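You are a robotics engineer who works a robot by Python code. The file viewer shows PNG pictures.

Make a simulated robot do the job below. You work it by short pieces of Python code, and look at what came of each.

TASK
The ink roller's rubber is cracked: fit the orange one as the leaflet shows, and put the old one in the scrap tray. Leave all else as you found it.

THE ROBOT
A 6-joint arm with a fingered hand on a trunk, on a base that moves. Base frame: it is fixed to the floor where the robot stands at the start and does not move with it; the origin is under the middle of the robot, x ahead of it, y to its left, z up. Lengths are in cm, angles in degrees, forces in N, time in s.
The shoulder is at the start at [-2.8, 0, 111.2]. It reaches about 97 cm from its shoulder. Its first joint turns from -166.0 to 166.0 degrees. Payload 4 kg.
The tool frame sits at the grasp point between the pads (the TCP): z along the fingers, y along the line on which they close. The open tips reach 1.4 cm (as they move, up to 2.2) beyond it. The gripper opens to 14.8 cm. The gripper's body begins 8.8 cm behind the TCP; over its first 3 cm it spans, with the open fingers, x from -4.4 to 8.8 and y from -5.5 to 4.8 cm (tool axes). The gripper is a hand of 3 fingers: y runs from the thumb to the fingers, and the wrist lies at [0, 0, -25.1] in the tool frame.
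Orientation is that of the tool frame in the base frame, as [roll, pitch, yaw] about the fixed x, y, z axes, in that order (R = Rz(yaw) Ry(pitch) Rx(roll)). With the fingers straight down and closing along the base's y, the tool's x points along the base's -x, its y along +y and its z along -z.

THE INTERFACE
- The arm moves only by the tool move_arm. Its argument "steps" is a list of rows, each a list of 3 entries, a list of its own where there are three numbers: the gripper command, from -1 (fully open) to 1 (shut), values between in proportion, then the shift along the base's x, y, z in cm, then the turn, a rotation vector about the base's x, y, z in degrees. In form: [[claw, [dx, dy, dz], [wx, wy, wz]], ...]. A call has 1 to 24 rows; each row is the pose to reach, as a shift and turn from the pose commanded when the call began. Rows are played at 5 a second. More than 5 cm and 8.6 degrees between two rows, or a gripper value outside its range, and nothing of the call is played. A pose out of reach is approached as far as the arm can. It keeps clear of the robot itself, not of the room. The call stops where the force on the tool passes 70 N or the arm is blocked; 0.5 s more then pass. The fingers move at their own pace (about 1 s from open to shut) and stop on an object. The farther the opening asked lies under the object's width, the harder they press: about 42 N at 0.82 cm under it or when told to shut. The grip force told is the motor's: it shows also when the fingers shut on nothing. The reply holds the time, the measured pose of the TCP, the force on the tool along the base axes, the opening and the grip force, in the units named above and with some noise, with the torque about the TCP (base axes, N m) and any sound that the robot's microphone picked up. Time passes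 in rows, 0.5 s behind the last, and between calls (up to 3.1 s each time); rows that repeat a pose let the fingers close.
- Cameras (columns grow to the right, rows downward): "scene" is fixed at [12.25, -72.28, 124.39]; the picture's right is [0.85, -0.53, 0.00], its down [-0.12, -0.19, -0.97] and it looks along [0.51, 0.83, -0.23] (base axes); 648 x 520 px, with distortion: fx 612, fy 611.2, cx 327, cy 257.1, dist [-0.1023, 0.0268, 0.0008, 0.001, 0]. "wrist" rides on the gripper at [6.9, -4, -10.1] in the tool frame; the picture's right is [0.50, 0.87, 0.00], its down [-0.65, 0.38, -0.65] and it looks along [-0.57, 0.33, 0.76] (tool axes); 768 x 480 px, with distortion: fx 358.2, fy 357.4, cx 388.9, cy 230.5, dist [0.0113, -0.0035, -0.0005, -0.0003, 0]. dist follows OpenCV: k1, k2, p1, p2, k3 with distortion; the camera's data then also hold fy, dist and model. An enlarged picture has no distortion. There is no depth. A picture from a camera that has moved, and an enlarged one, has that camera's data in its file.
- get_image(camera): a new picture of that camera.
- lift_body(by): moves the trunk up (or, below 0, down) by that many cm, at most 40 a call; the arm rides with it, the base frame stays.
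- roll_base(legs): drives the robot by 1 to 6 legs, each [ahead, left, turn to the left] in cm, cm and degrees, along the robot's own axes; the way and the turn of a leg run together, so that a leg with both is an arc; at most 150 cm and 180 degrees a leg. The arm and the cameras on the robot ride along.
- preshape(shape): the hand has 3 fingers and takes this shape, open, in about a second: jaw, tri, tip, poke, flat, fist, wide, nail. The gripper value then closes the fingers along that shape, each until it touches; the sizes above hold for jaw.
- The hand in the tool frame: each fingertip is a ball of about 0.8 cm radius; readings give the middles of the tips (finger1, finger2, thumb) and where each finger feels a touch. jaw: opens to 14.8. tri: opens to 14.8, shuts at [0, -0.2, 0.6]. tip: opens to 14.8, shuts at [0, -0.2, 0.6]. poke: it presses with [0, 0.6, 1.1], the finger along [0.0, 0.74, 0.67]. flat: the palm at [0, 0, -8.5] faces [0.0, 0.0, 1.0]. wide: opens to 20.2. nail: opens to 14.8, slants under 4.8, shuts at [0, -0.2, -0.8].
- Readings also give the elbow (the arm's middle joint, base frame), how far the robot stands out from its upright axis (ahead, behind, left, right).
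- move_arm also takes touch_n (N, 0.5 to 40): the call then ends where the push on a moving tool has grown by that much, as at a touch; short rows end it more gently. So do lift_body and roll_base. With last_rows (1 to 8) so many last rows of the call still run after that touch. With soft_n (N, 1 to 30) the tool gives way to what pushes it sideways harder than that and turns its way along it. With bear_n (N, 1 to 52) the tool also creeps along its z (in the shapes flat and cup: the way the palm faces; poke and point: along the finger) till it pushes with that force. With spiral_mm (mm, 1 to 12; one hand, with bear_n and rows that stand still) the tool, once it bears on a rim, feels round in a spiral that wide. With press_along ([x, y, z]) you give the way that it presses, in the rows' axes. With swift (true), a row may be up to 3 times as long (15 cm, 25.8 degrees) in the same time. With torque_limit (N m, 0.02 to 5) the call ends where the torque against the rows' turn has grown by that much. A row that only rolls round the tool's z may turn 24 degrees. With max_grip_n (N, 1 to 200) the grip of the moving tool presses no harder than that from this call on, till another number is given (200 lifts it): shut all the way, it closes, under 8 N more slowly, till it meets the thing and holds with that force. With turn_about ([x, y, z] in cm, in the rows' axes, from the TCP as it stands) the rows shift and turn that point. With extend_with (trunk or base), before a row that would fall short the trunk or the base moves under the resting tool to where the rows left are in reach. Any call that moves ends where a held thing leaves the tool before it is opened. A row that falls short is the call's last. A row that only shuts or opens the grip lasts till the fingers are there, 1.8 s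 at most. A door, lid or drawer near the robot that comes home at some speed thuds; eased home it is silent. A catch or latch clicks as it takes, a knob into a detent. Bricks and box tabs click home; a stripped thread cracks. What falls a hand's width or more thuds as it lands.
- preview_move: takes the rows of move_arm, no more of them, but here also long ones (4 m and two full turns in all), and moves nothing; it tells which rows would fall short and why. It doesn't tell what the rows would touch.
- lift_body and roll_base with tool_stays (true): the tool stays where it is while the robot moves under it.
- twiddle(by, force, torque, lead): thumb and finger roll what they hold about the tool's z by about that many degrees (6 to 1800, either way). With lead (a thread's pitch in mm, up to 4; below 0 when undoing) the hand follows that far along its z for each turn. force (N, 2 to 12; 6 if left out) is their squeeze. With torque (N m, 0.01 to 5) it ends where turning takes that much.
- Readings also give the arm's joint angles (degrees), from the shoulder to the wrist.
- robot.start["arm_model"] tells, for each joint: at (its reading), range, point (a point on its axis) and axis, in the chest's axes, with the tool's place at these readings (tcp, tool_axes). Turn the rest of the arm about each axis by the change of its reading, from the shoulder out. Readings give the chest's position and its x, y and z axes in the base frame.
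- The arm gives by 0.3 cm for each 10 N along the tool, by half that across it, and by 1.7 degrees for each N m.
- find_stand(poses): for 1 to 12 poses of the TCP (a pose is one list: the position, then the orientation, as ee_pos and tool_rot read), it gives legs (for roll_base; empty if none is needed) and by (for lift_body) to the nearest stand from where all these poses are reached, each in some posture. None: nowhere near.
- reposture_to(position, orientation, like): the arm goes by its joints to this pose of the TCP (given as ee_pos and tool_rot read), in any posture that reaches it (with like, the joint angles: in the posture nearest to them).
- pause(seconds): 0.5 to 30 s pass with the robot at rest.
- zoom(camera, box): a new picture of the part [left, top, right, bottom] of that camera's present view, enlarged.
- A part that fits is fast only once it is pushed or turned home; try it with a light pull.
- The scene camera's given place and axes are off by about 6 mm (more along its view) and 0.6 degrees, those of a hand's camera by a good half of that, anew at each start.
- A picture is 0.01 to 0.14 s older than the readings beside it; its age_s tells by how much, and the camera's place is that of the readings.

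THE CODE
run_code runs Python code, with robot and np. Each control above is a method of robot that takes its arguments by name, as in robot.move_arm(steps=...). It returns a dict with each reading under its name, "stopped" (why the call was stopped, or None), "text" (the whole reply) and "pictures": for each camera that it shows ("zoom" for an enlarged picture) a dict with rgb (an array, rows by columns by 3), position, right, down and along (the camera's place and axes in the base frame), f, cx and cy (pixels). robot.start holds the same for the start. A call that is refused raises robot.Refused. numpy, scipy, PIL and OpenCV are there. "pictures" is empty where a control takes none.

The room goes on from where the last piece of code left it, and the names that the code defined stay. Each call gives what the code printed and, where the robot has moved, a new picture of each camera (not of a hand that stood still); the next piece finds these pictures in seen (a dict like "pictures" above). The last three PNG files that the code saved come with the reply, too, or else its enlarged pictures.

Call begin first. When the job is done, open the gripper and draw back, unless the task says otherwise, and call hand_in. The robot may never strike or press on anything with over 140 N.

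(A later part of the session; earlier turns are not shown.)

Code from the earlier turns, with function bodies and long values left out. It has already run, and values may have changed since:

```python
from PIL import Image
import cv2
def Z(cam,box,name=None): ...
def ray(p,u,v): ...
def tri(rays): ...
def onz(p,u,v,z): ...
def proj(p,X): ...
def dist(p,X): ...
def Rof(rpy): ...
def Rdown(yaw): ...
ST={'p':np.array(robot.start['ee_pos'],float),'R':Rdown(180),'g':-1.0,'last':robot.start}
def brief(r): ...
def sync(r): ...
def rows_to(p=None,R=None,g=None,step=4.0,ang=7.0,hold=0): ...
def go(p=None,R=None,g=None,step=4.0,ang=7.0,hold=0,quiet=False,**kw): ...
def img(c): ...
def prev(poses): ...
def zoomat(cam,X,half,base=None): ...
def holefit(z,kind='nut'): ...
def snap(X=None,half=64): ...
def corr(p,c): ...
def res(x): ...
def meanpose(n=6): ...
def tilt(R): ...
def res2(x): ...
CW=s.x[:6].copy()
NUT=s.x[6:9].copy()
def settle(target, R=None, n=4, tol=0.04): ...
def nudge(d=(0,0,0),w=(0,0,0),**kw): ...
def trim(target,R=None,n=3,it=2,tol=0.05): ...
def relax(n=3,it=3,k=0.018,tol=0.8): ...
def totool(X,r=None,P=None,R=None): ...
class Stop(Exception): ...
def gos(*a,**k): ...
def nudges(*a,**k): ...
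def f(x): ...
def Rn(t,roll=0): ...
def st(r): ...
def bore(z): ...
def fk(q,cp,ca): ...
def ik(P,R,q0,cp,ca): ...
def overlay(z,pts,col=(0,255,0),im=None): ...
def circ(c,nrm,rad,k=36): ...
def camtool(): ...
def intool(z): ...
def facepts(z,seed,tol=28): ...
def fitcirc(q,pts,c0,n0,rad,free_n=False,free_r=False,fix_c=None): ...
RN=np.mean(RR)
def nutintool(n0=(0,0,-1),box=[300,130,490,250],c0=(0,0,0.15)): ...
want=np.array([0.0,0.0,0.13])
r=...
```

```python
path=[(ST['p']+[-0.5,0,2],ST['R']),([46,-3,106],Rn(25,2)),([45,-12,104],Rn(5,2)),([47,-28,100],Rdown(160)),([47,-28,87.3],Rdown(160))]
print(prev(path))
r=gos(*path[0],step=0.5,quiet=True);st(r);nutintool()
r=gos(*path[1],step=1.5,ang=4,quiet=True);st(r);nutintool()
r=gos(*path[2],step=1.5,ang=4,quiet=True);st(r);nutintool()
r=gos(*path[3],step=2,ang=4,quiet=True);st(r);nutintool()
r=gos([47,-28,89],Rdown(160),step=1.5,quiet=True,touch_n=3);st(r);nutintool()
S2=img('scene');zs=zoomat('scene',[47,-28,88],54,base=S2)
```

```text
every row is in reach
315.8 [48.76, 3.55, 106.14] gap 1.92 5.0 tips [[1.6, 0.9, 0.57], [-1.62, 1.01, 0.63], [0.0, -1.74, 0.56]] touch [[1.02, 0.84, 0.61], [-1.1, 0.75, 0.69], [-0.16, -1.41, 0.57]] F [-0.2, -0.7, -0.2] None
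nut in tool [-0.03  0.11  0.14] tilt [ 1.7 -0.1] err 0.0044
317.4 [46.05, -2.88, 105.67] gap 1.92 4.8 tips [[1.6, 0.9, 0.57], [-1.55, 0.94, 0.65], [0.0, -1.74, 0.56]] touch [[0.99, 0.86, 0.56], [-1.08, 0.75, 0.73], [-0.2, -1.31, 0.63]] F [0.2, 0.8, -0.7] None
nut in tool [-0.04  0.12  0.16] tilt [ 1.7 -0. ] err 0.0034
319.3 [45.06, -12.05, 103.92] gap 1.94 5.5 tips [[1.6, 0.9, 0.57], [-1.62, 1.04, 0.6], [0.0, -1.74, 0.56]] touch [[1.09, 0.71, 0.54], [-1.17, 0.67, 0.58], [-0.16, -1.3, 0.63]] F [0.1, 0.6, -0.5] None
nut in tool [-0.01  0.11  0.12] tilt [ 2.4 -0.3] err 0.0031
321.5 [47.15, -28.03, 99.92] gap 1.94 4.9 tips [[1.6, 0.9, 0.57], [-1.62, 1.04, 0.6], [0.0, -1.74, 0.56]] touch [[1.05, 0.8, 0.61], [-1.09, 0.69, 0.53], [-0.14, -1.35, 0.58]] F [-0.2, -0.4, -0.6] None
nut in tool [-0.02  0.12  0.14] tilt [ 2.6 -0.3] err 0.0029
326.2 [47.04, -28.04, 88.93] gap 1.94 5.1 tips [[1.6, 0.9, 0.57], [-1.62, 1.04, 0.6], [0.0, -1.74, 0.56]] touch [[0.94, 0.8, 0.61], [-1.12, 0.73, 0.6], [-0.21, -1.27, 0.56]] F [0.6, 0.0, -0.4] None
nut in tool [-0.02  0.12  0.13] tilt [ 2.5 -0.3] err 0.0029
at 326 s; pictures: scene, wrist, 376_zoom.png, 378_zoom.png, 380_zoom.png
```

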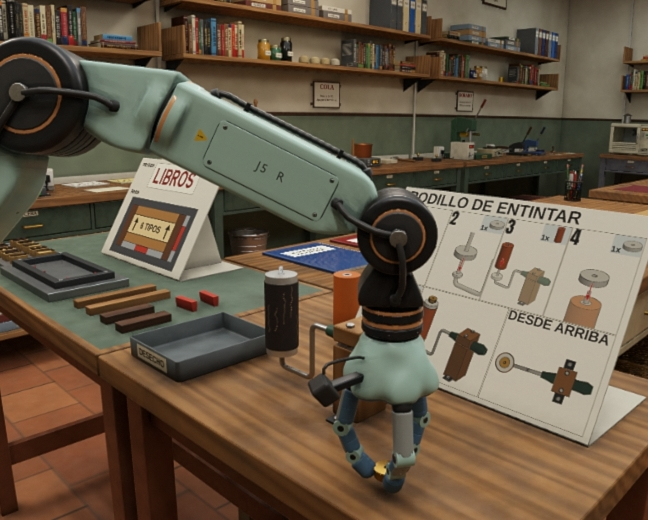

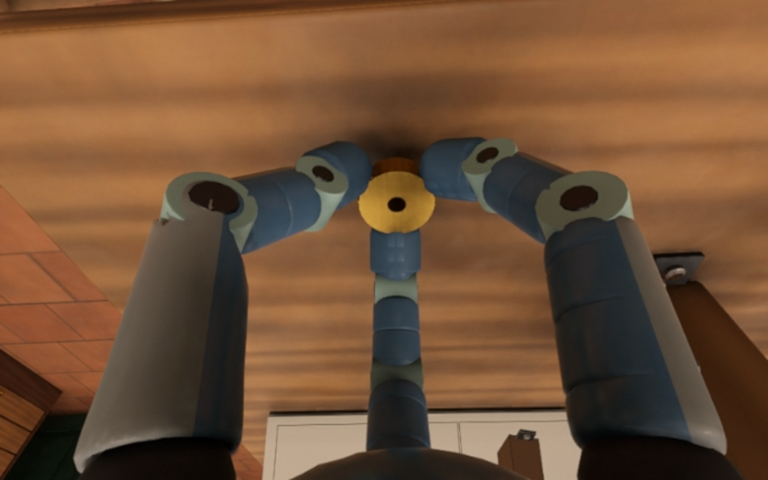

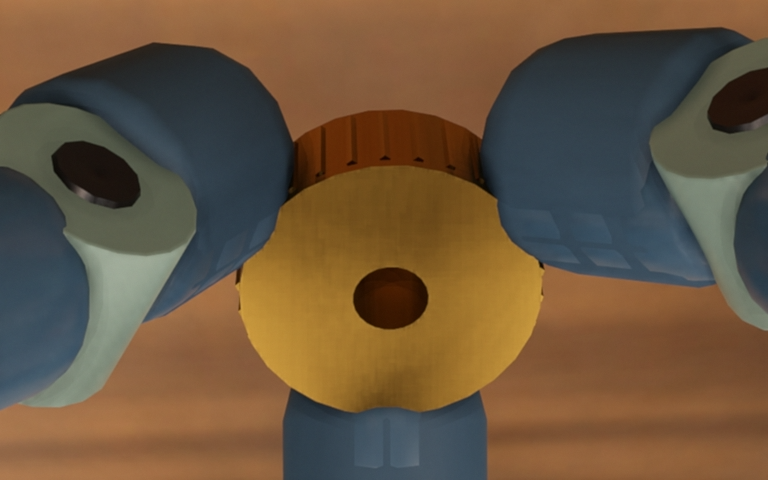

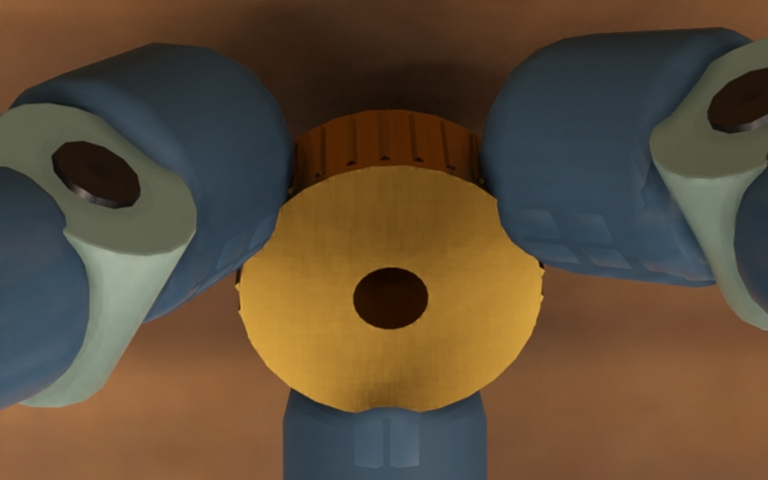

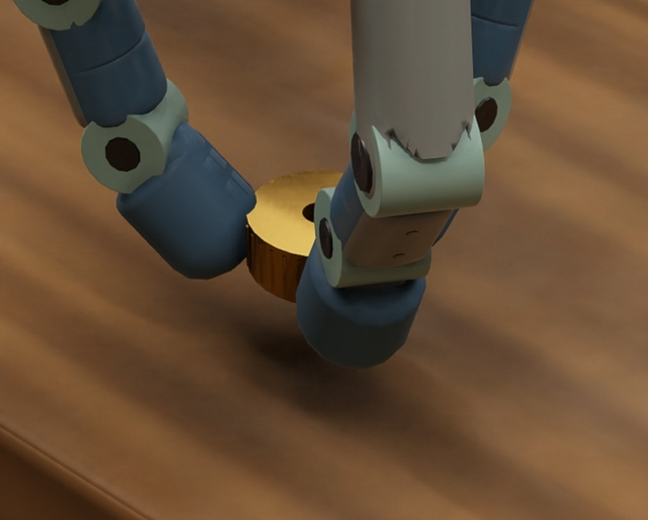

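```python
def level(n_tool,Rm=None):
    if Rm is None: Rm=meanpose(3)[1]
    nw=Rm.apply(n_tool);ax=np.cross(nw,[0,0,1]);return np.degrees(ax)
c,n_=nutintool();w=level(n_);print(w)
r=nudges(w=w,quiet=True,hold=1)
r=nudge((0,0,-2.0),step=0.1,touch_n=2.0);
P,Rm,F=meanpose(3);print(P,F);c,n_=nutintool()
```

```text
nut in tool [-0.02  0.12  0.14] tilt [ 2.5 -0.3] err 0.0033
[ 0.66763921  2.41698019 -0.        ]
t 331.5 pos [47.07, -28.0, 87.64] rot [-179.7, -2.5, 159.9] F [0.1, 0.8, 0.3] T [0.03, 0.02, -0.02] gap 1.95 gf 4.6 stop stopped in row 14: the force on the tool changed by as much as was asked; the commanded pose now lies on the row's line, as far along as the tool got
   | touch: [[1.11, 0.81, 0.51], [-1.21, 0.71, 0.68], [-0.19, -1.27, 0.55]]
   | joints allow a turn about the tool's z of: [270.0, -70.0]
   | stopped in row 14: the force on the tool changed by as much as was asked; the commanded pose now lies on the row's line, as far along as the tool got
[ 47.07 -28.01  87.64] [ 0.2        -0.16666667  0.2       ]
nut in tool [0.   0.16 0.12] tilt [2.4 0.1] err 0.0031
at 333 s; pictures: scene, wrist, 382_zoom.png, 391_zoom.png
```

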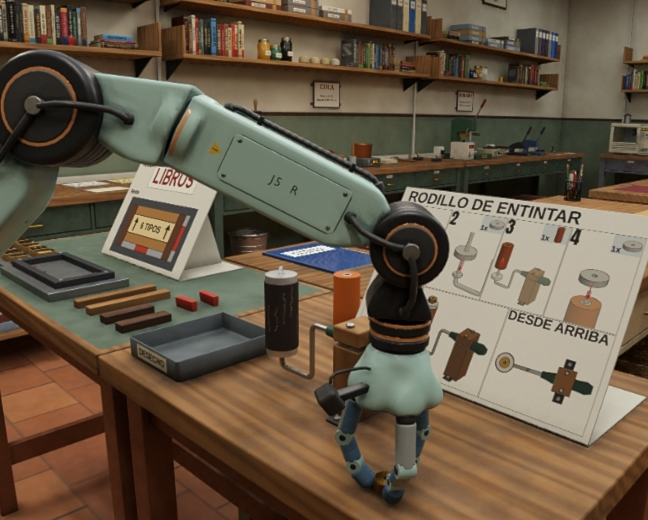

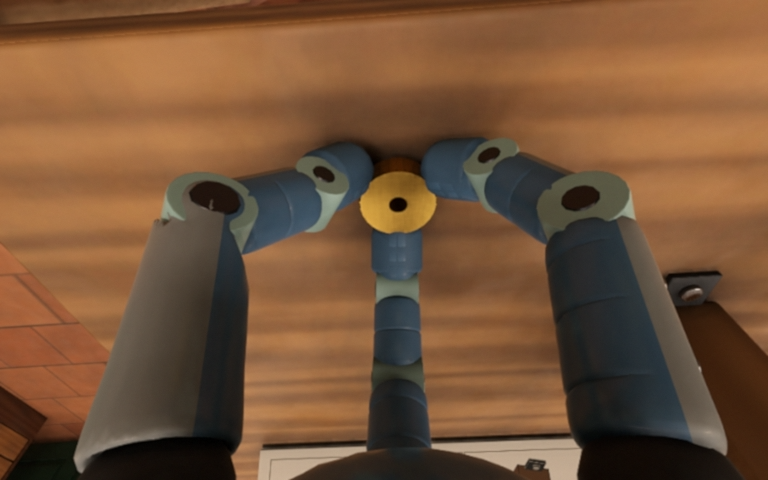

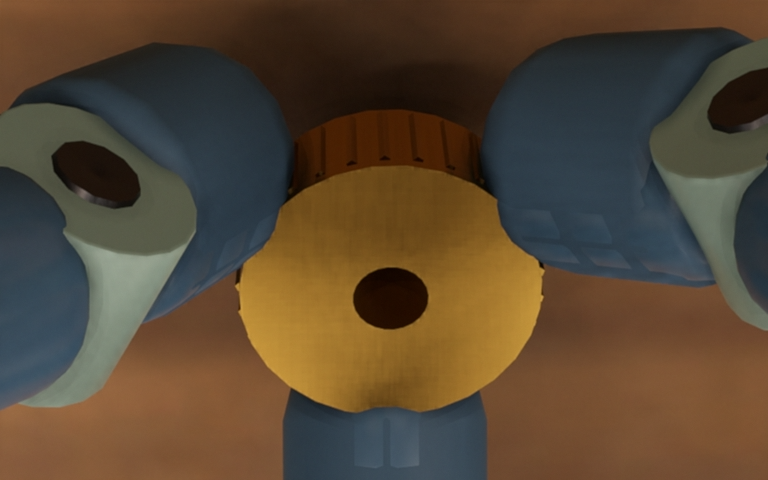

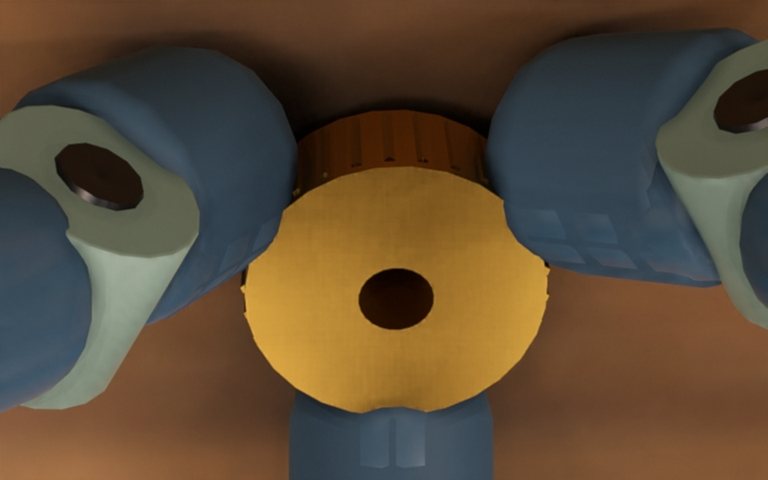

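```python
r=gos(g=0.4,hold=2,quiet=True);st(r)
c,n_=nutintool();P,Rm,F=meanpose(2);NUT_T=P+Rm.apply(c);print('nut on table',NUT_T,Rm.apply(n_))
r=nudges((0,0,4),step=1,quiet=True)
zc=zoomat('wrist',NUT_T,80)
r=gos([46,-26,108],Rdown(165),quiet=True)
r=gos([NUT[0],NUT[1],109],Rdown(180),g=0.1,quiet=True)
r=robot.lift_body(by=14,tool_stays=True,touch_n=10);brief(r)
r=robot.roll_base(legs=[[10.5,0,0]],tool_stays=True);brief(r);sync(r);print(r['robot x, y, heading'],r['trunk travel left (down, up)'])
trim([NUT[0],NUT[1],106],Rdown(180),it=2)
zc=Z('wrist',[270,80,520,240])
zs=Z('scene',[225,225,333,312])
```

```text
334.6 [47.08, -28.01, 87.65] gap 4.41 0.1 tips [[2.52, 1.5, 0.59], [-2.52, 1.53, 0.6], [-0.01, -2.98, 0.61]] touch [None, [-2.81, 1.05, 1.53], None] F [-0.27, 0.07, 0.42] None
nut in tool [0.   0.12 0.2 ] tilt [ 2.6 -0.1] err 0.0027
nut on table [ 47.11033656 -27.89099989  87.46994603] [-7.59917264e-04  5.99273125e-03  9.99981755e-01]
t 349.6 pos [50.94, 4.01, 109.1] rot [179.9, 0.2, 179.9] F [-0.4, 0.6, 0.3] T [-0.03, 0.0, 0.0] gap 6.58 gf 0.1 stop None
t 352.2 pos [51.07, 3.94, 109.14] rot [179.9, 0.3, -180.0] F [-0.3, -0.4, -0.7] T [0.02, -0.04, 0.01] gap 6.58 gf 0.1 stop None
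[11.26, -0.16, 0.4] [-26.2, 5.5]
at [ 51.1    3.8  105.93] tilt [-0.4  0.1] yaw 180.0 F [ 0.67 -0.07  0.33]
at 358 s; pictures: scene, wrist, 399_zoom.png, 415_zoom.png, 416_zoom.png
```

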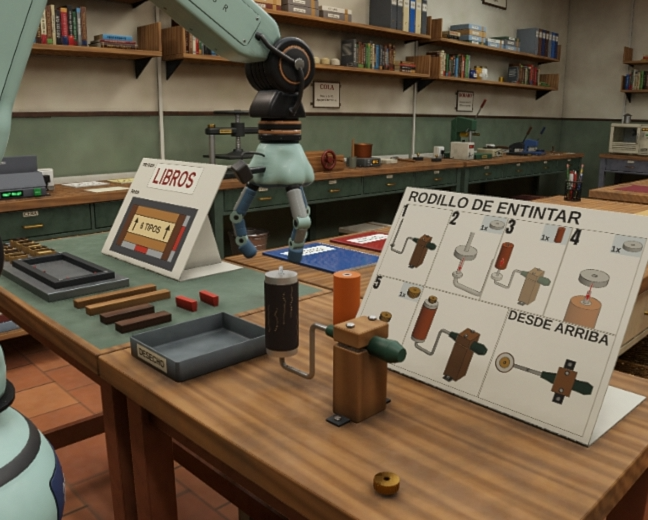

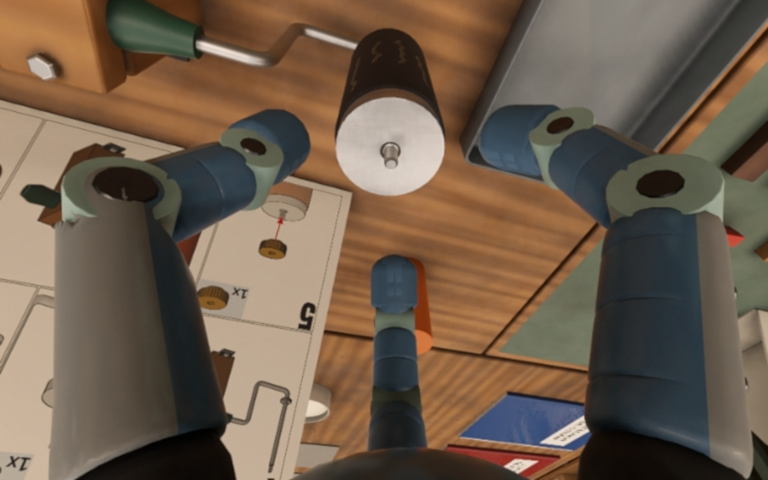

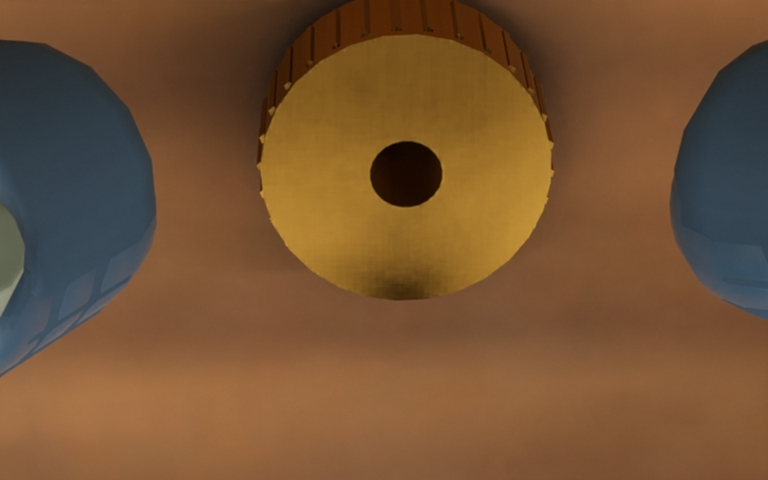

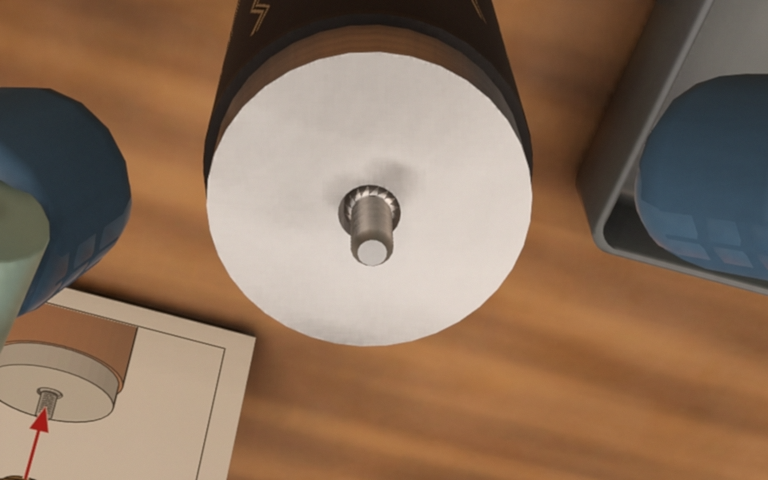

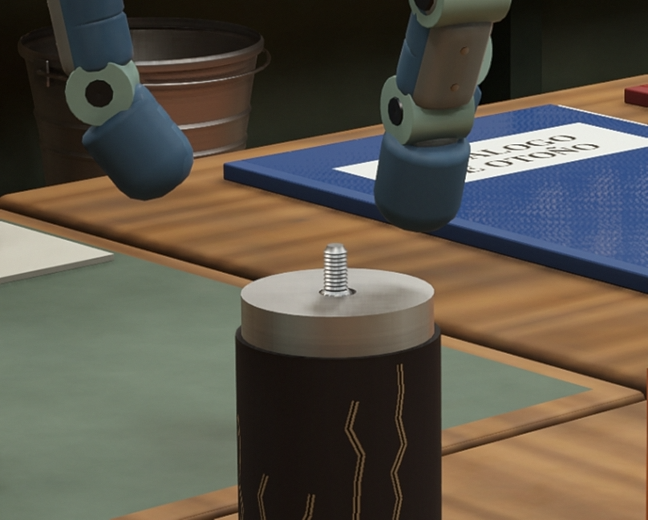

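```python
def edgefit(z,q,c0,n0,rad,free_n=False,free_r=False,fix_c=None,wins=(22,8,4),save=None,mask=None):
    im=cv2.GaussianBlur(z['rgb'],(3,3),0).astype(np.float32);H,Wd=im.shape[:2]
    c,n_,rr=np.array(c0,float),np.array(n0,float),rad
    for win in wins:
        uv=proj(q,circ(c,n_,rr,120));t=np.roll(uv,-1,0)-np.roll(uv,1,0);nr=np.stack([t[:,1],-t[:,0]],1);nr/=np.linalg.norm(nr,axis=1)[:,None]
        pts=[]
        for p_,d in zip(uv,nr):
            xy=p_+np.outer(np.arange(-win-1.5,win+1.6,0.5),d)
            if xy.min()<1 or xy[:,0].max()>Wd-2 or xy[:,1].max()>H-2: continue
            v=cv2.remap(im,xy[None,:,0].astype(np.float32),xy[None,:,1].astype(np.float32),cv2.INTER_LINEAR)[0]
            g=np.linalg.norm(v[6:]-v[:-6],axis=1);j=np.argmax(g)
            if g[j]>15: pts.append(xy[j+3])
        pts=np.array(pts)
        c,n_,rr,err=fitcirc(q,pts,c,n_ if not free_n else n0,rad,free_n=free_n,free_r=free_r,fix_c=fix_c)
    if save:
        o=overlay(q|{'rgb':z['rgb']},circ(c,n_,rr,48));Image.fromarray(o).save(save)
    return c,n_,rr,err
q=corr(zc,CW)
c,n_,RW,err=edgefit(zc,q,[51.14,3.68,102.03],[0,0,1],2.32,free_r=True,fix_c=102.03,save='a.png');print(c,RW,err)
print('pin',onz(q,372,252,103.28),'hole dia',np.linalg.norm(onz(q,338,214,102.03)-onz(q,401,214,102.03)),'thread',np.linalg.norm(onz(q,350,245,103.1)-onz(q,394,245,103.1)))
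def washintool(c0,box=[280,110,510,280],save=None,free_n=True,wins=(22,8,4)):
    z=Z('wrist',box);q=intool(z)
    c,n_,_,err=edgefit(z,q,c0,[0,0,-1],RW,free_n=free_n,save=save,wins=wins)
    print('washer in tool',c.round(2),'tilt',np.degrees(n_[:2]).round(1),'err',round(err,4));return c,n_
c,n_=washintool([0,0,3.9],box=[270,80,520,240])
r=nudges(ST['R'].apply(c-[0,0,0.7]),step=0.6,touch_n=3,hold=1,quiet=True);st(r)
c,n_=washintool([0,0,0.7],save='b.png')
```

```text
[ 51.00029709   3.67491467 102.03000095] 2.31504723231583 0.0014264121529883322
pin [ 50.89944959   3.65196067 103.28      ] hole dia 0.9020485758323101 thread 0.5938182735630715
washer in tool [-0.08 -0.09  3.86] tilt [0.3 0.2] err 0.0003
359.8 [51.15, 3.66, 102.9] gap 6.58 0.0 tips [[3.6, 1.94, 0.56], [-3.57, 2.15, 0.57], [0.06, -4.11, 0.55]] touch None F [-0.4, -0.3, 0.5] None
washer in tool [-0.06  0.11  0.86] tilt [0.2 0.2] err 0.0002
at 360 s; pictures: scene, wrist, a.png, b.png
```

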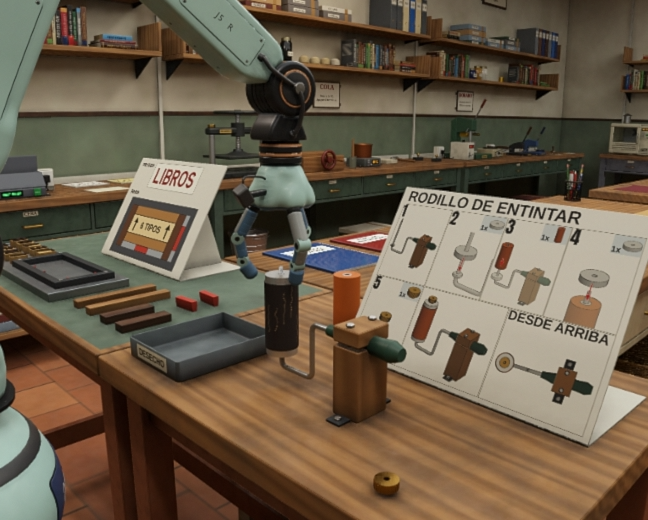

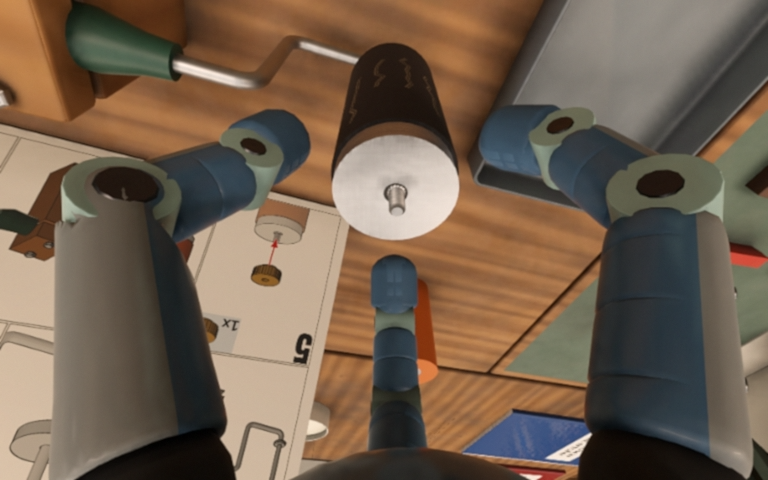

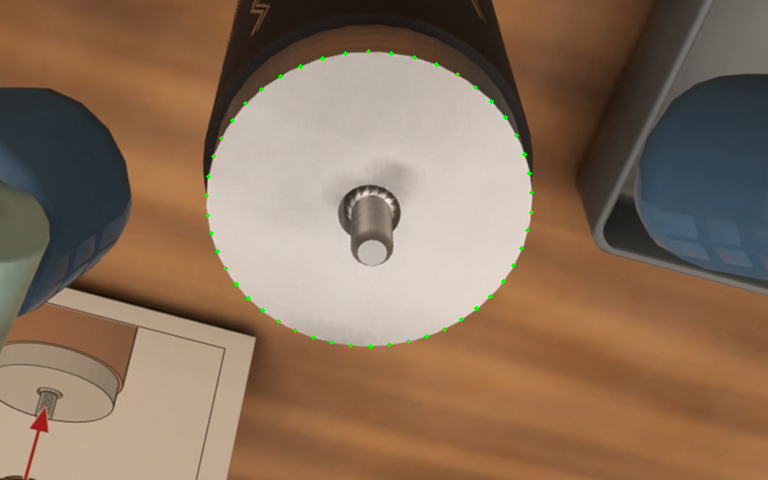

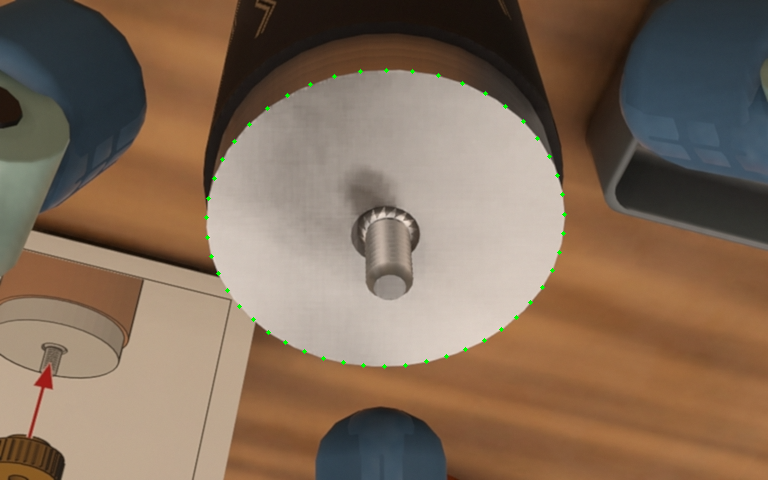

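```python
def servo(meas,want,c0,tol=0.06,it=5,gain=0.85,touch=2.5):
    want=np.array(want,float);c,n_=meas(c0)
    for i in range(it):
        d=c-want
        if np.abs(d).max()<tol: break
        r=nudges(ST['R'].apply(d*gain),step=0.3,touch_n=touch,hold=1,quiet=True)
        c,n_=meas(c-d*gain)
    return c,n_
c,n_=servo(washintool,[-0.03,0.03,0.18],c)
r=go(g=1.0,hold=5,max_grip_n=6,quiet=True);st(r)
r=robot.pause(seconds=1);st(r)
c,n_=washintool(c,save='b.png',wins=(12,6,4))
Image.fromarray(Z('scene',[225,225,333,312])['rgb']).save('a.png')
```

```text
washer in tool [-0.06  0.11  0.86] tilt [0.3 0.2] err 0.0004
washer in tool [-0.07  0.11  0.28] tilt [0.4 0.2] err 0.0003
washer in tool [-0.02  0.03  0.2 ] tilt [0.3 0.2] err 0.0003
363.6 [51.18, 3.71, 102.09] gap 4.09 5.9 tips [[2.54, 1.35, 0.58], [-2.44, 1.38, 0.62], [0.0, -2.86, 0.57]] touch [[2.0, 1.16, 0.61], [-2.0, 1.0, 0.64], [-0.18, -2.18, 0.72]] F [-0.1, 0.16, 0.24] None
364.6 [51.19, 3.71, 102.09] gap 4.09 6.4 tips [[2.54, 1.35, 0.58], [-2.44, 1.38, 0.62], [0.0, -2.86, 0.57]] touch [[1.98, 1.08, 0.66], [-1.96, 0.99, 0.63], [-0.1, -2.18, 0.65]] F [-0.48, 0.63, 0.2] None
washer in tool [-0.05 -0.03  0.16] tilt [-0.3 -0. ] err 0.0005
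at 365 s; pictures: scene, wrist, b.png, a.png
```

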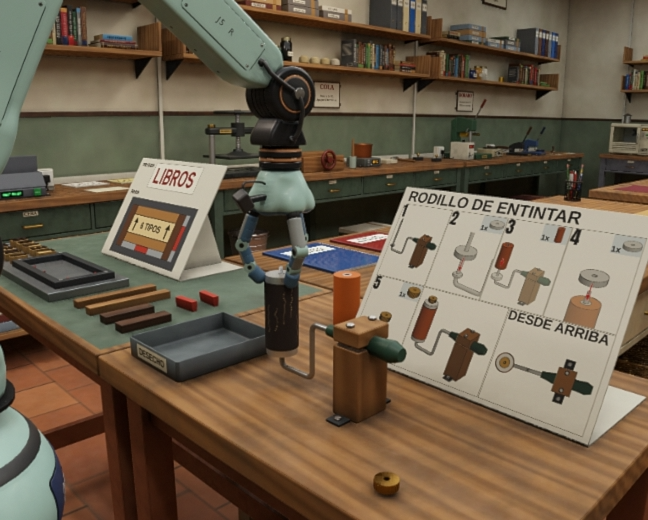

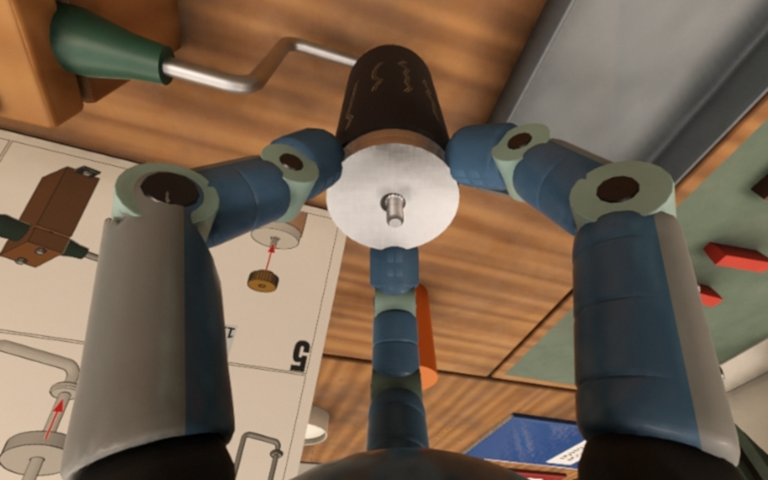

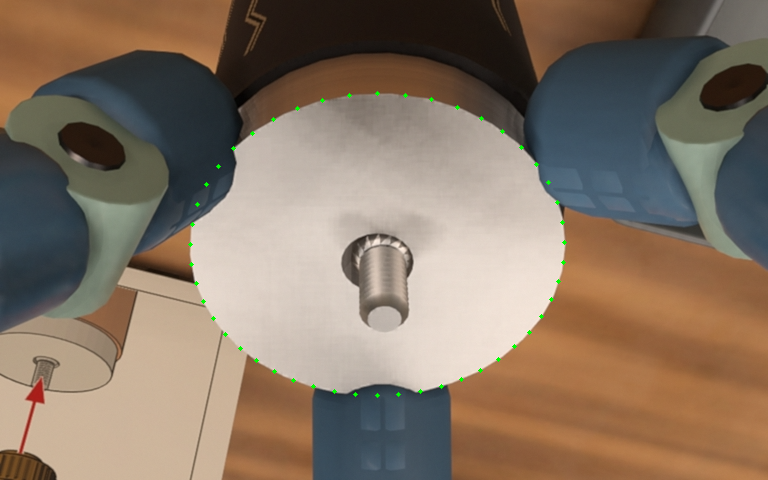

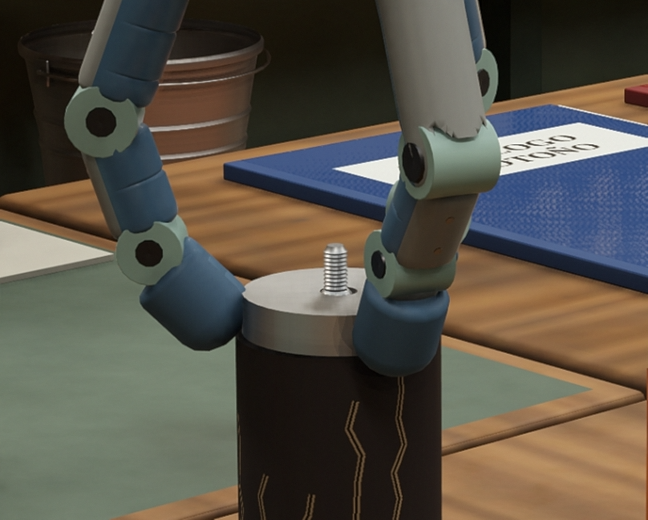

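```python
r=nudges(ST['R'].apply([0.03,0.05,0])+[0,0,0.8],step=0.2,touch_n=4,quiet=True,hold=1);st(r)
r=robot.pause(seconds=2);st(r)
c,n_=washintool(c,wins=(12,6,4),save='b.png')
Image.fromarray(Z('scene',[225,225,333,312])['rgb']).save('a.png')
assert abs(c[2]-0.17)<0.1 and r['mean force'][2]>-2.5
r=nudges([0,0,2.4],step=0.2,touch_n=3,quiet=True,hold=1);st(r)
r=robot.pause(seconds=1);st(r)
c,n_=washintool(c,wins=(12,6,4))
Image.fromarray(Z('scene',[225,225,333,312])['rgb']).save('c.png')
```

```text
365.9 [51.19, 3.65, 102.96] gap 4.12 5.6 tips [[2.54, 1.35, 0.58], [-2.44, 1.38, 0.62], [0.0, -2.86, 0.57]] touch [[2.01, 1.02, 0.54], [-2.05, 1.01, 0.58], [-0.05, -2.28, 0.57]] F [0.4, 0.2, -1.0] None
367.9 [51.18, 3.65, 102.94] gap 4.17 5.8 tips [[2.56, 1.22, 0.7], [-2.44, 1.38, 0.62], [-0.05, -2.87, 0.61]] touch [[2.05, 1.04, 0.61], [-1.88, 1.04, 0.63], [-0.08, -2.32, 0.57]] F [0.17, 0.11, -0.4] None
washer in tool [-0.04 -0.08  0.14] tilt [ 0.3 -0.8] err 0.0004
370.8 [50.92, 3.68, 105.45] gap 4.13 6.2 tips [[2.38, 1.39, 0.52], [-2.52, 1.33, 0.56], [-0.05, -2.87, 0.61]] touch [[1.98, 1.0, 0.7], [-1.98, 0.93, 0.67], [-0.01, -2.31, 0.54]] F [0.5, -0.2, -1.0] None
371.8 [50.93, 3.68, 105.43] gap 4.13 5.6 tips [[2.39, 1.24, 0.66], [-2.44, 1.41, 0.55], [-0.05, -2.87, 0.61]] touch [[2.01, 0.96, 0.56], [-2.02, 1.01, 0.57], [-0.04, -2.29, 0.54]] F [0.01, -0.01, -0.4] None
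washer in tool [-0.05 -0.08  0.16] tilt [ 1.  -0.3] err 0.0009
at 372 s; pictures: scene, wrist, b.png, a.png, c.png
```

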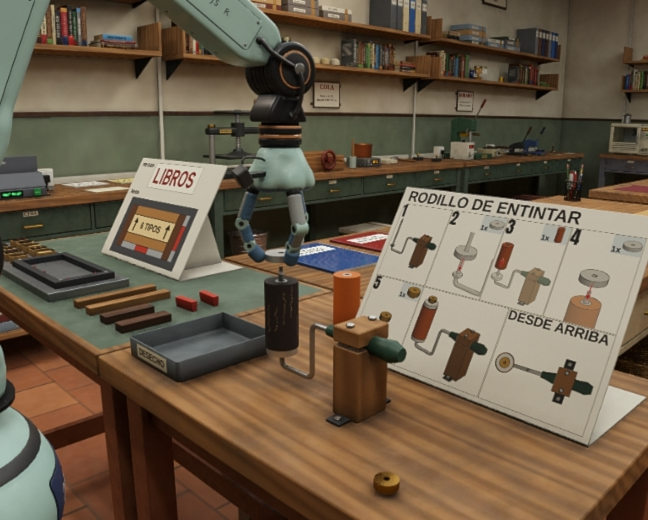

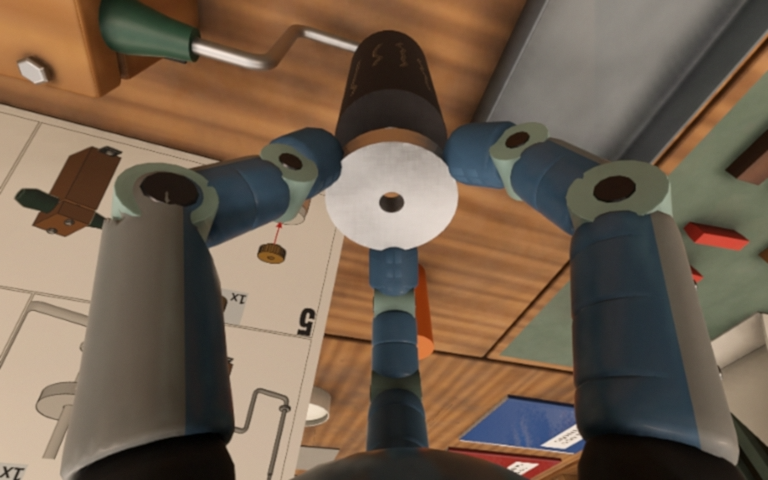

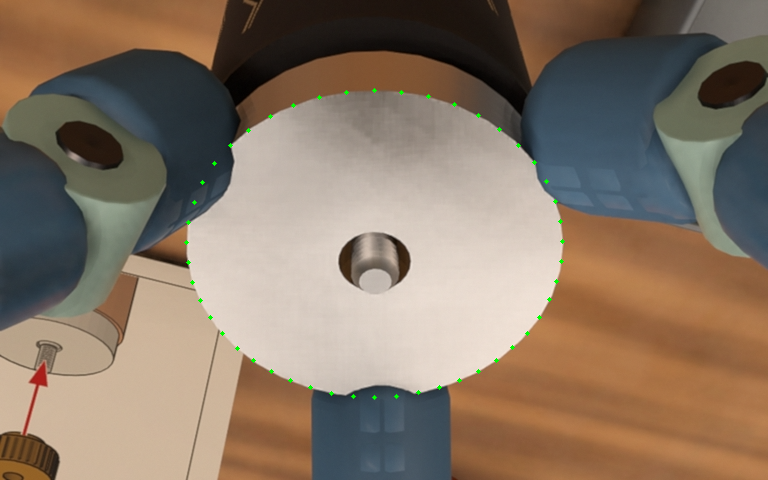

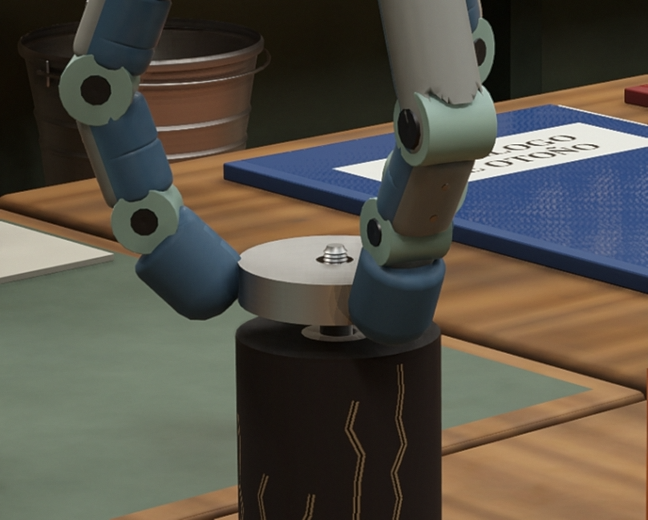

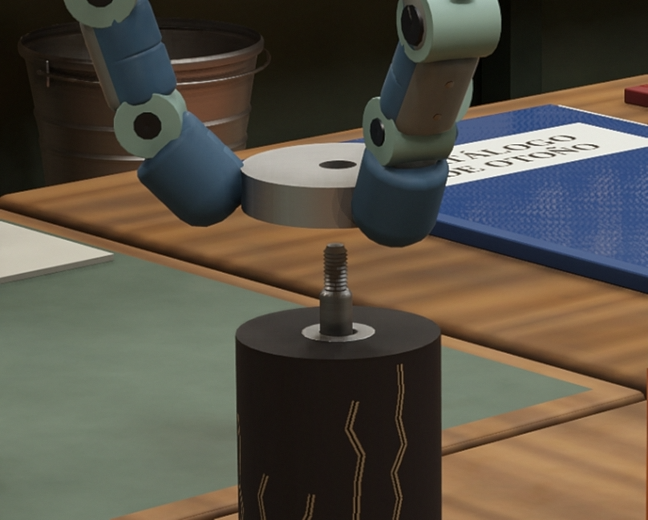

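```python
r=nudges((0,0,1.5),step=0.75,quiet=True)
r=gos([46,-10,106],Rdown(172),step=2,quiet=True);st(r)
r=gos([NUT_T[0],NUT_T[1],103],Rdown(160),step=2,quiet=True);st(r)
r=gos([NUT_T[0],NUT_T[1],97],Rdown(160),step=1.5,quiet=True,hold=1);st(r)
P,Rm,F=meanpose(3)
cw,nw=washintool(c,wins=(12,6,4))
z=zoomat('wrist',NUT_T,64);q=intool(z)
cn,_,_,err=edgefit(z,q,Rm.inv().apply(NUT_T-P),Rm.inv().apply([0,0,1]),RN,save='a.png',wins=(25,8,4));print(cn,P+Rm.apply(cn),err)
```

```text
374.5 [45.93, -10.02, 105.91] gap 4.13 6.0 tips [[2.39, 1.24, 0.66], [-2.44, 1.41, 0.55], [-0.05, -2.87, 0.61]] touch [[1.92, 0.92, 0.61], [-1.99, 0.99, 0.63], [-0.09, -2.34, 0.52]] F [0.4, -0.5, -0.6] None
377.0 [47.26, -27.89, 103.0] gap 4.09 5.5 tips [[2.42, 1.37, 0.6], [-2.52, 1.43, 0.57], [-0.02, -2.73, 0.5]] touch [[1.92, 1.1, 0.53], [-2.09, 1.04, 0.59], [-0.09, -2.17, 0.41]] F [0.2, -0.6, -1.1] None
378.2 [47.08, -27.9, 96.92] gap 4.08 6.0 tips [[2.46, 1.36, 0.62], [-2.34, 1.39, 0.64], [-0.02, -2.73, 0.5]] touch [[2.06, 1.06, 0.68], [-2.01, 0.96, 0.6], [-0.13, -2.3, 0.63]] F [0.0, 0.3, -0.3] None
washer in tool [-0.08 -0.03  0.17] tilt [0.2 0.8] err 0.0003
[-0.02880954 -0.09284467  9.43477518] [ 47.08059312 -27.90669667  87.58158099] 0.00403023717957951
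at 380 s; pictures: scene, wrist, a.png
```

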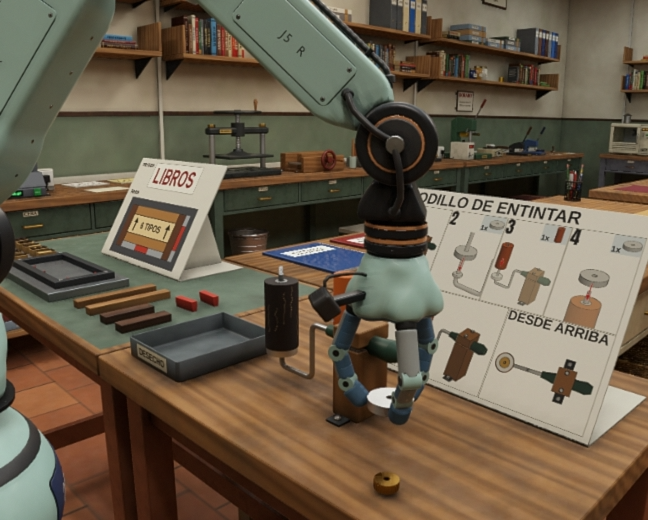

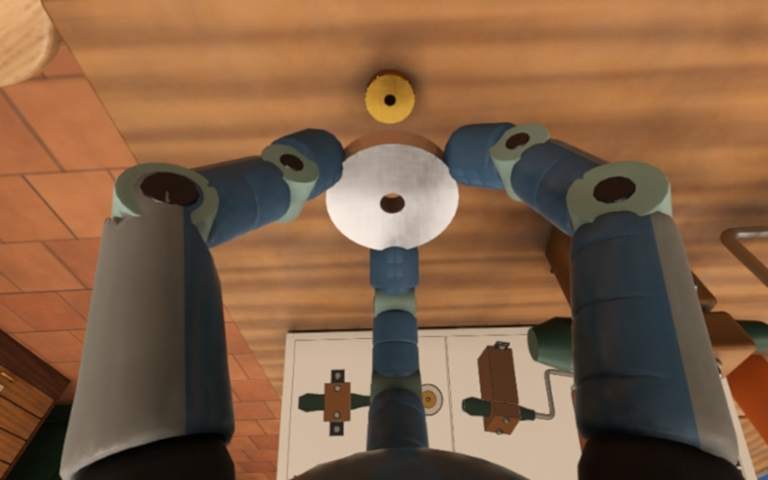

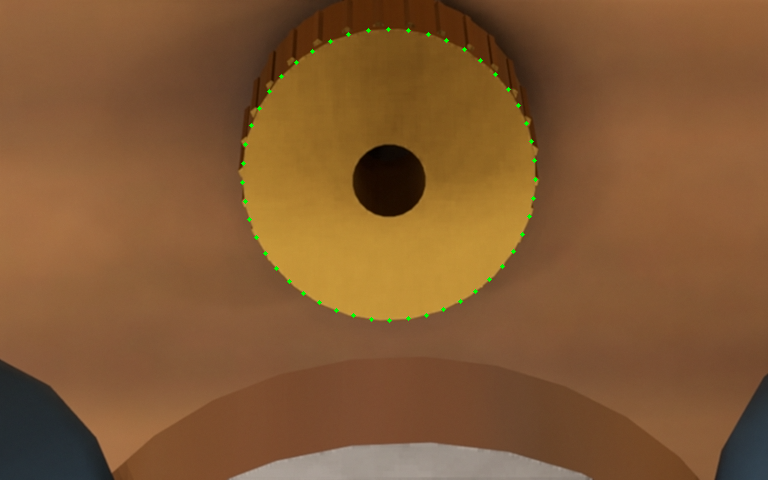

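```python
tgt=np.array([47.1,-27.9,0])-Rm.apply(cw)*[1,1,0]
r=nudges((tgt[0]-P[0],tgt[1]-P[1],89.5-P[2]),step=1.2,quiet=True,hold=1)
trim([tgt[0],tgt[1],89.5],Rdown(160),it=1,tol=0.1)
r=nudge((0,0,-1.3),step=0.1,touch_n=2.0,quiet=True);st(r)
cw,nw=washintool(cw,wins=(12,6,4))
assert r['stopped'] and 88.3<r['ee_pos'][2]<89.0
r=gos(g=0.1,hold=2,quiet=True);st(r)
cw,nw=washintool(cw,wins=(15,6,4));P,Rm,F=meanpose(3);WASH_T=P+Rm.apply(cw);print(WASH_T)
r=nudges((0,0,5),step=1,quiet=True)
zs=zoomat('scene',[47,-28,88],54)
```

```text
at [ 47.11 -27.75  89.47] tilt [-0.06  0.13] yaw 160.3 F [-0.3   0.23 -0.77]
t 388.4 pos [47.2, -27.72, 88.59] rot [179.9, 0.0, 160.3] F [0.7, -0.9, 0.1] T [0.01, 0.01, -0.03] gap 4.14 gf 5.8 stop stopped in row 13: the force on the tool changed by as much as was asked; the commanded pose now lies on the row's line, as far along as the tool got
   | touch: [[2.0, 0.99, 0.62], [-2.02, 0.99, 0.58], [-0.17, -2.32, 0.53]]
   | joints allow a turn about the tool's z of: [280.0, -60.0]
   | stopped in row 13: the force on the tool changed by as much as was asked; the commanded pose now lies on the row's line, as far along as the tool got
388.4 [47.2, -27.72, 88.59] gap 4.14 5.8 tips [[2.39, 1.42, 0.58], [-2.47, 1.28, 0.54], [-0.02, -2.73, 0.5]] touch [[2.0, 0.99, 0.62], [-2.02, 0.99, 0.58], [-0.17, -2.32, 0.53]] F [0.7, -0.9, 0.1] stopped in row 13: the force on the tool changed by as much as was asked; the commanded pose now lies on the row's line, as far along as the tool got
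washer in tool [-0.08 -0.08  0.14] tilt [0.  0.1] err 0.0003
390.0 [47.2, -27.71, 88.61] gap 6.56 0.0 tips [[3.53, 2.11, 0.61], [-3.6, 2.04, 0.58], [0.01, -4.1, 0.61]] touch None F [-0.06, -0.03, 0.13] None
washer in tool [-0.07 -0.08  0.15] tilt [0.2 0.3] err 0.0003
[ 47.24309777 -27.81189959  88.45735257]
at 393 s; pictures: scene, wrist, 461_zoom.png, 463_zoom.png, 469_zoom.png
```

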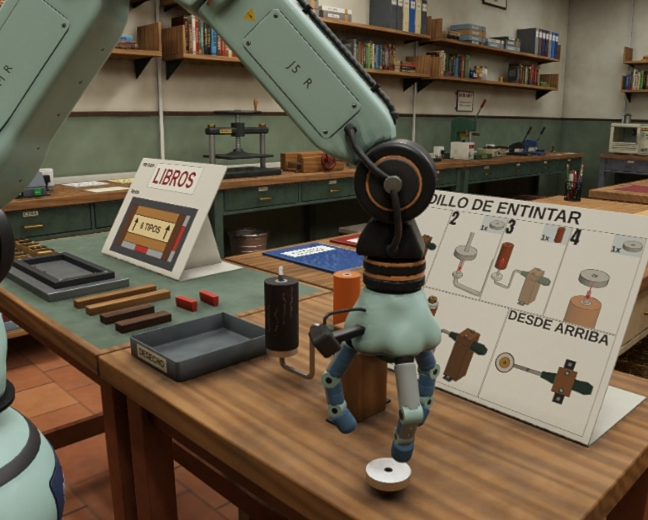

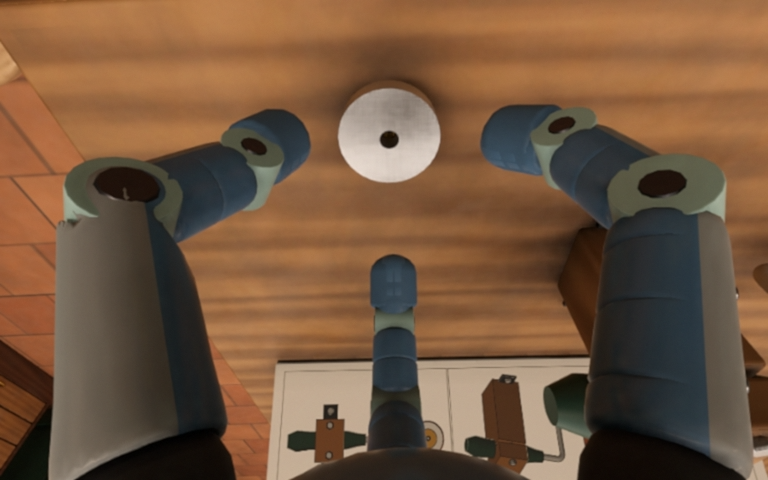

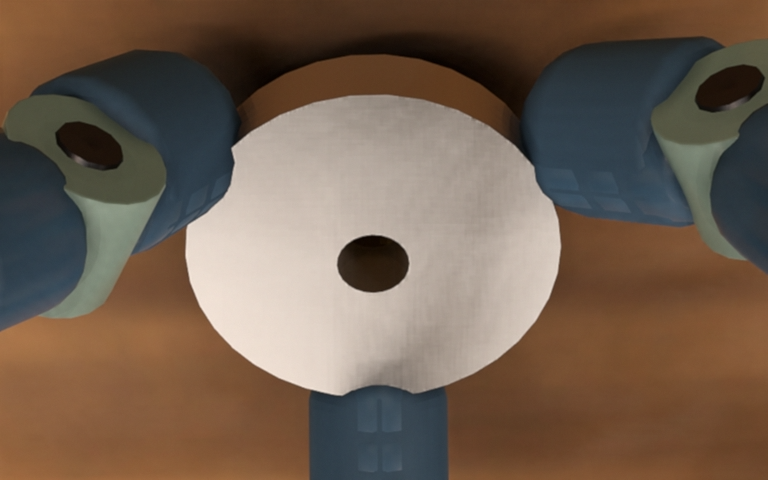

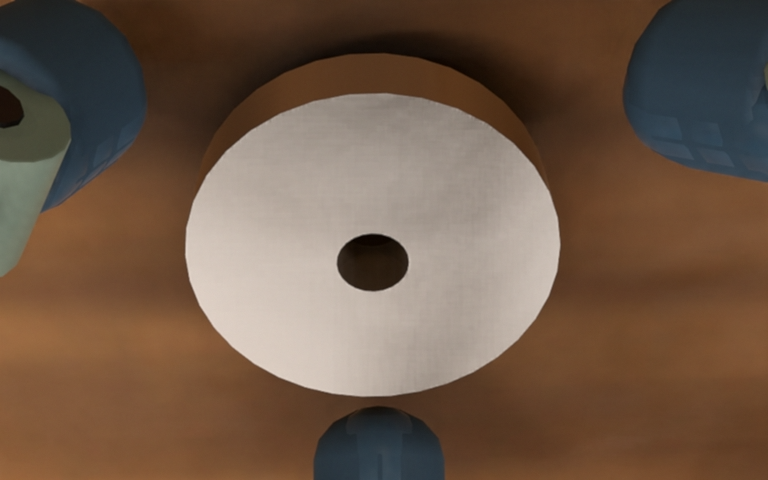

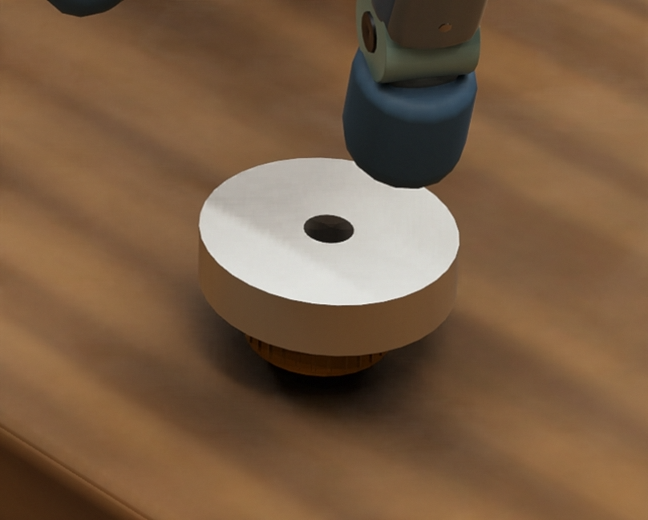

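```python
r=gos([47,-26,108],Rdown(165),quiet=True)
r=gos([44,12,110],Rdown(180),g=0.0,quiet=True,hold=2)
pt=corr(img('wrist'),CW)
r=gos([NUT[0],NUT[1],106],Rdown(180),quiet=True,hold=1)
P,Rm,F=trim([NUT[0],NUT[1],106],Rdown(180),it=1)
pt2=corr(img('wrist'),CW)
def rollintool(c0,box=[270,80,520,240],save=None,free_n=True,wins=(22,8,4),rad=2.47):
    z=Z('wrist',box);q=intool(z)
    c,n_,_,err=edgefit(z,q,c0,[0,0,-1],rad,free_n=free_n,save=save,wins=wins)
    print('roller in tool',c.round(2),'tilt',np.degrees(n_[:2]).round(1),'err',round(err,4));return c,n_
c,n_=rollintool(Rm.inv().apply([51.14,3.66,101.03]-P),save='b.png',wins=(12,6,4),free_n=False)
Image.fromarray(pt['rgb']).save('a.png')
```

```text
at [ 51.1    3.69 106.03] tilt [-0.   -0.03] yaw 179.8 F [-0.23 -0.1  -0.03]
roller in tool [-0.14  0.12  5.02] tilt [0. 0.] err 0.0004
at 402 s; pictures: scene, wrist, b.png, a.png
```

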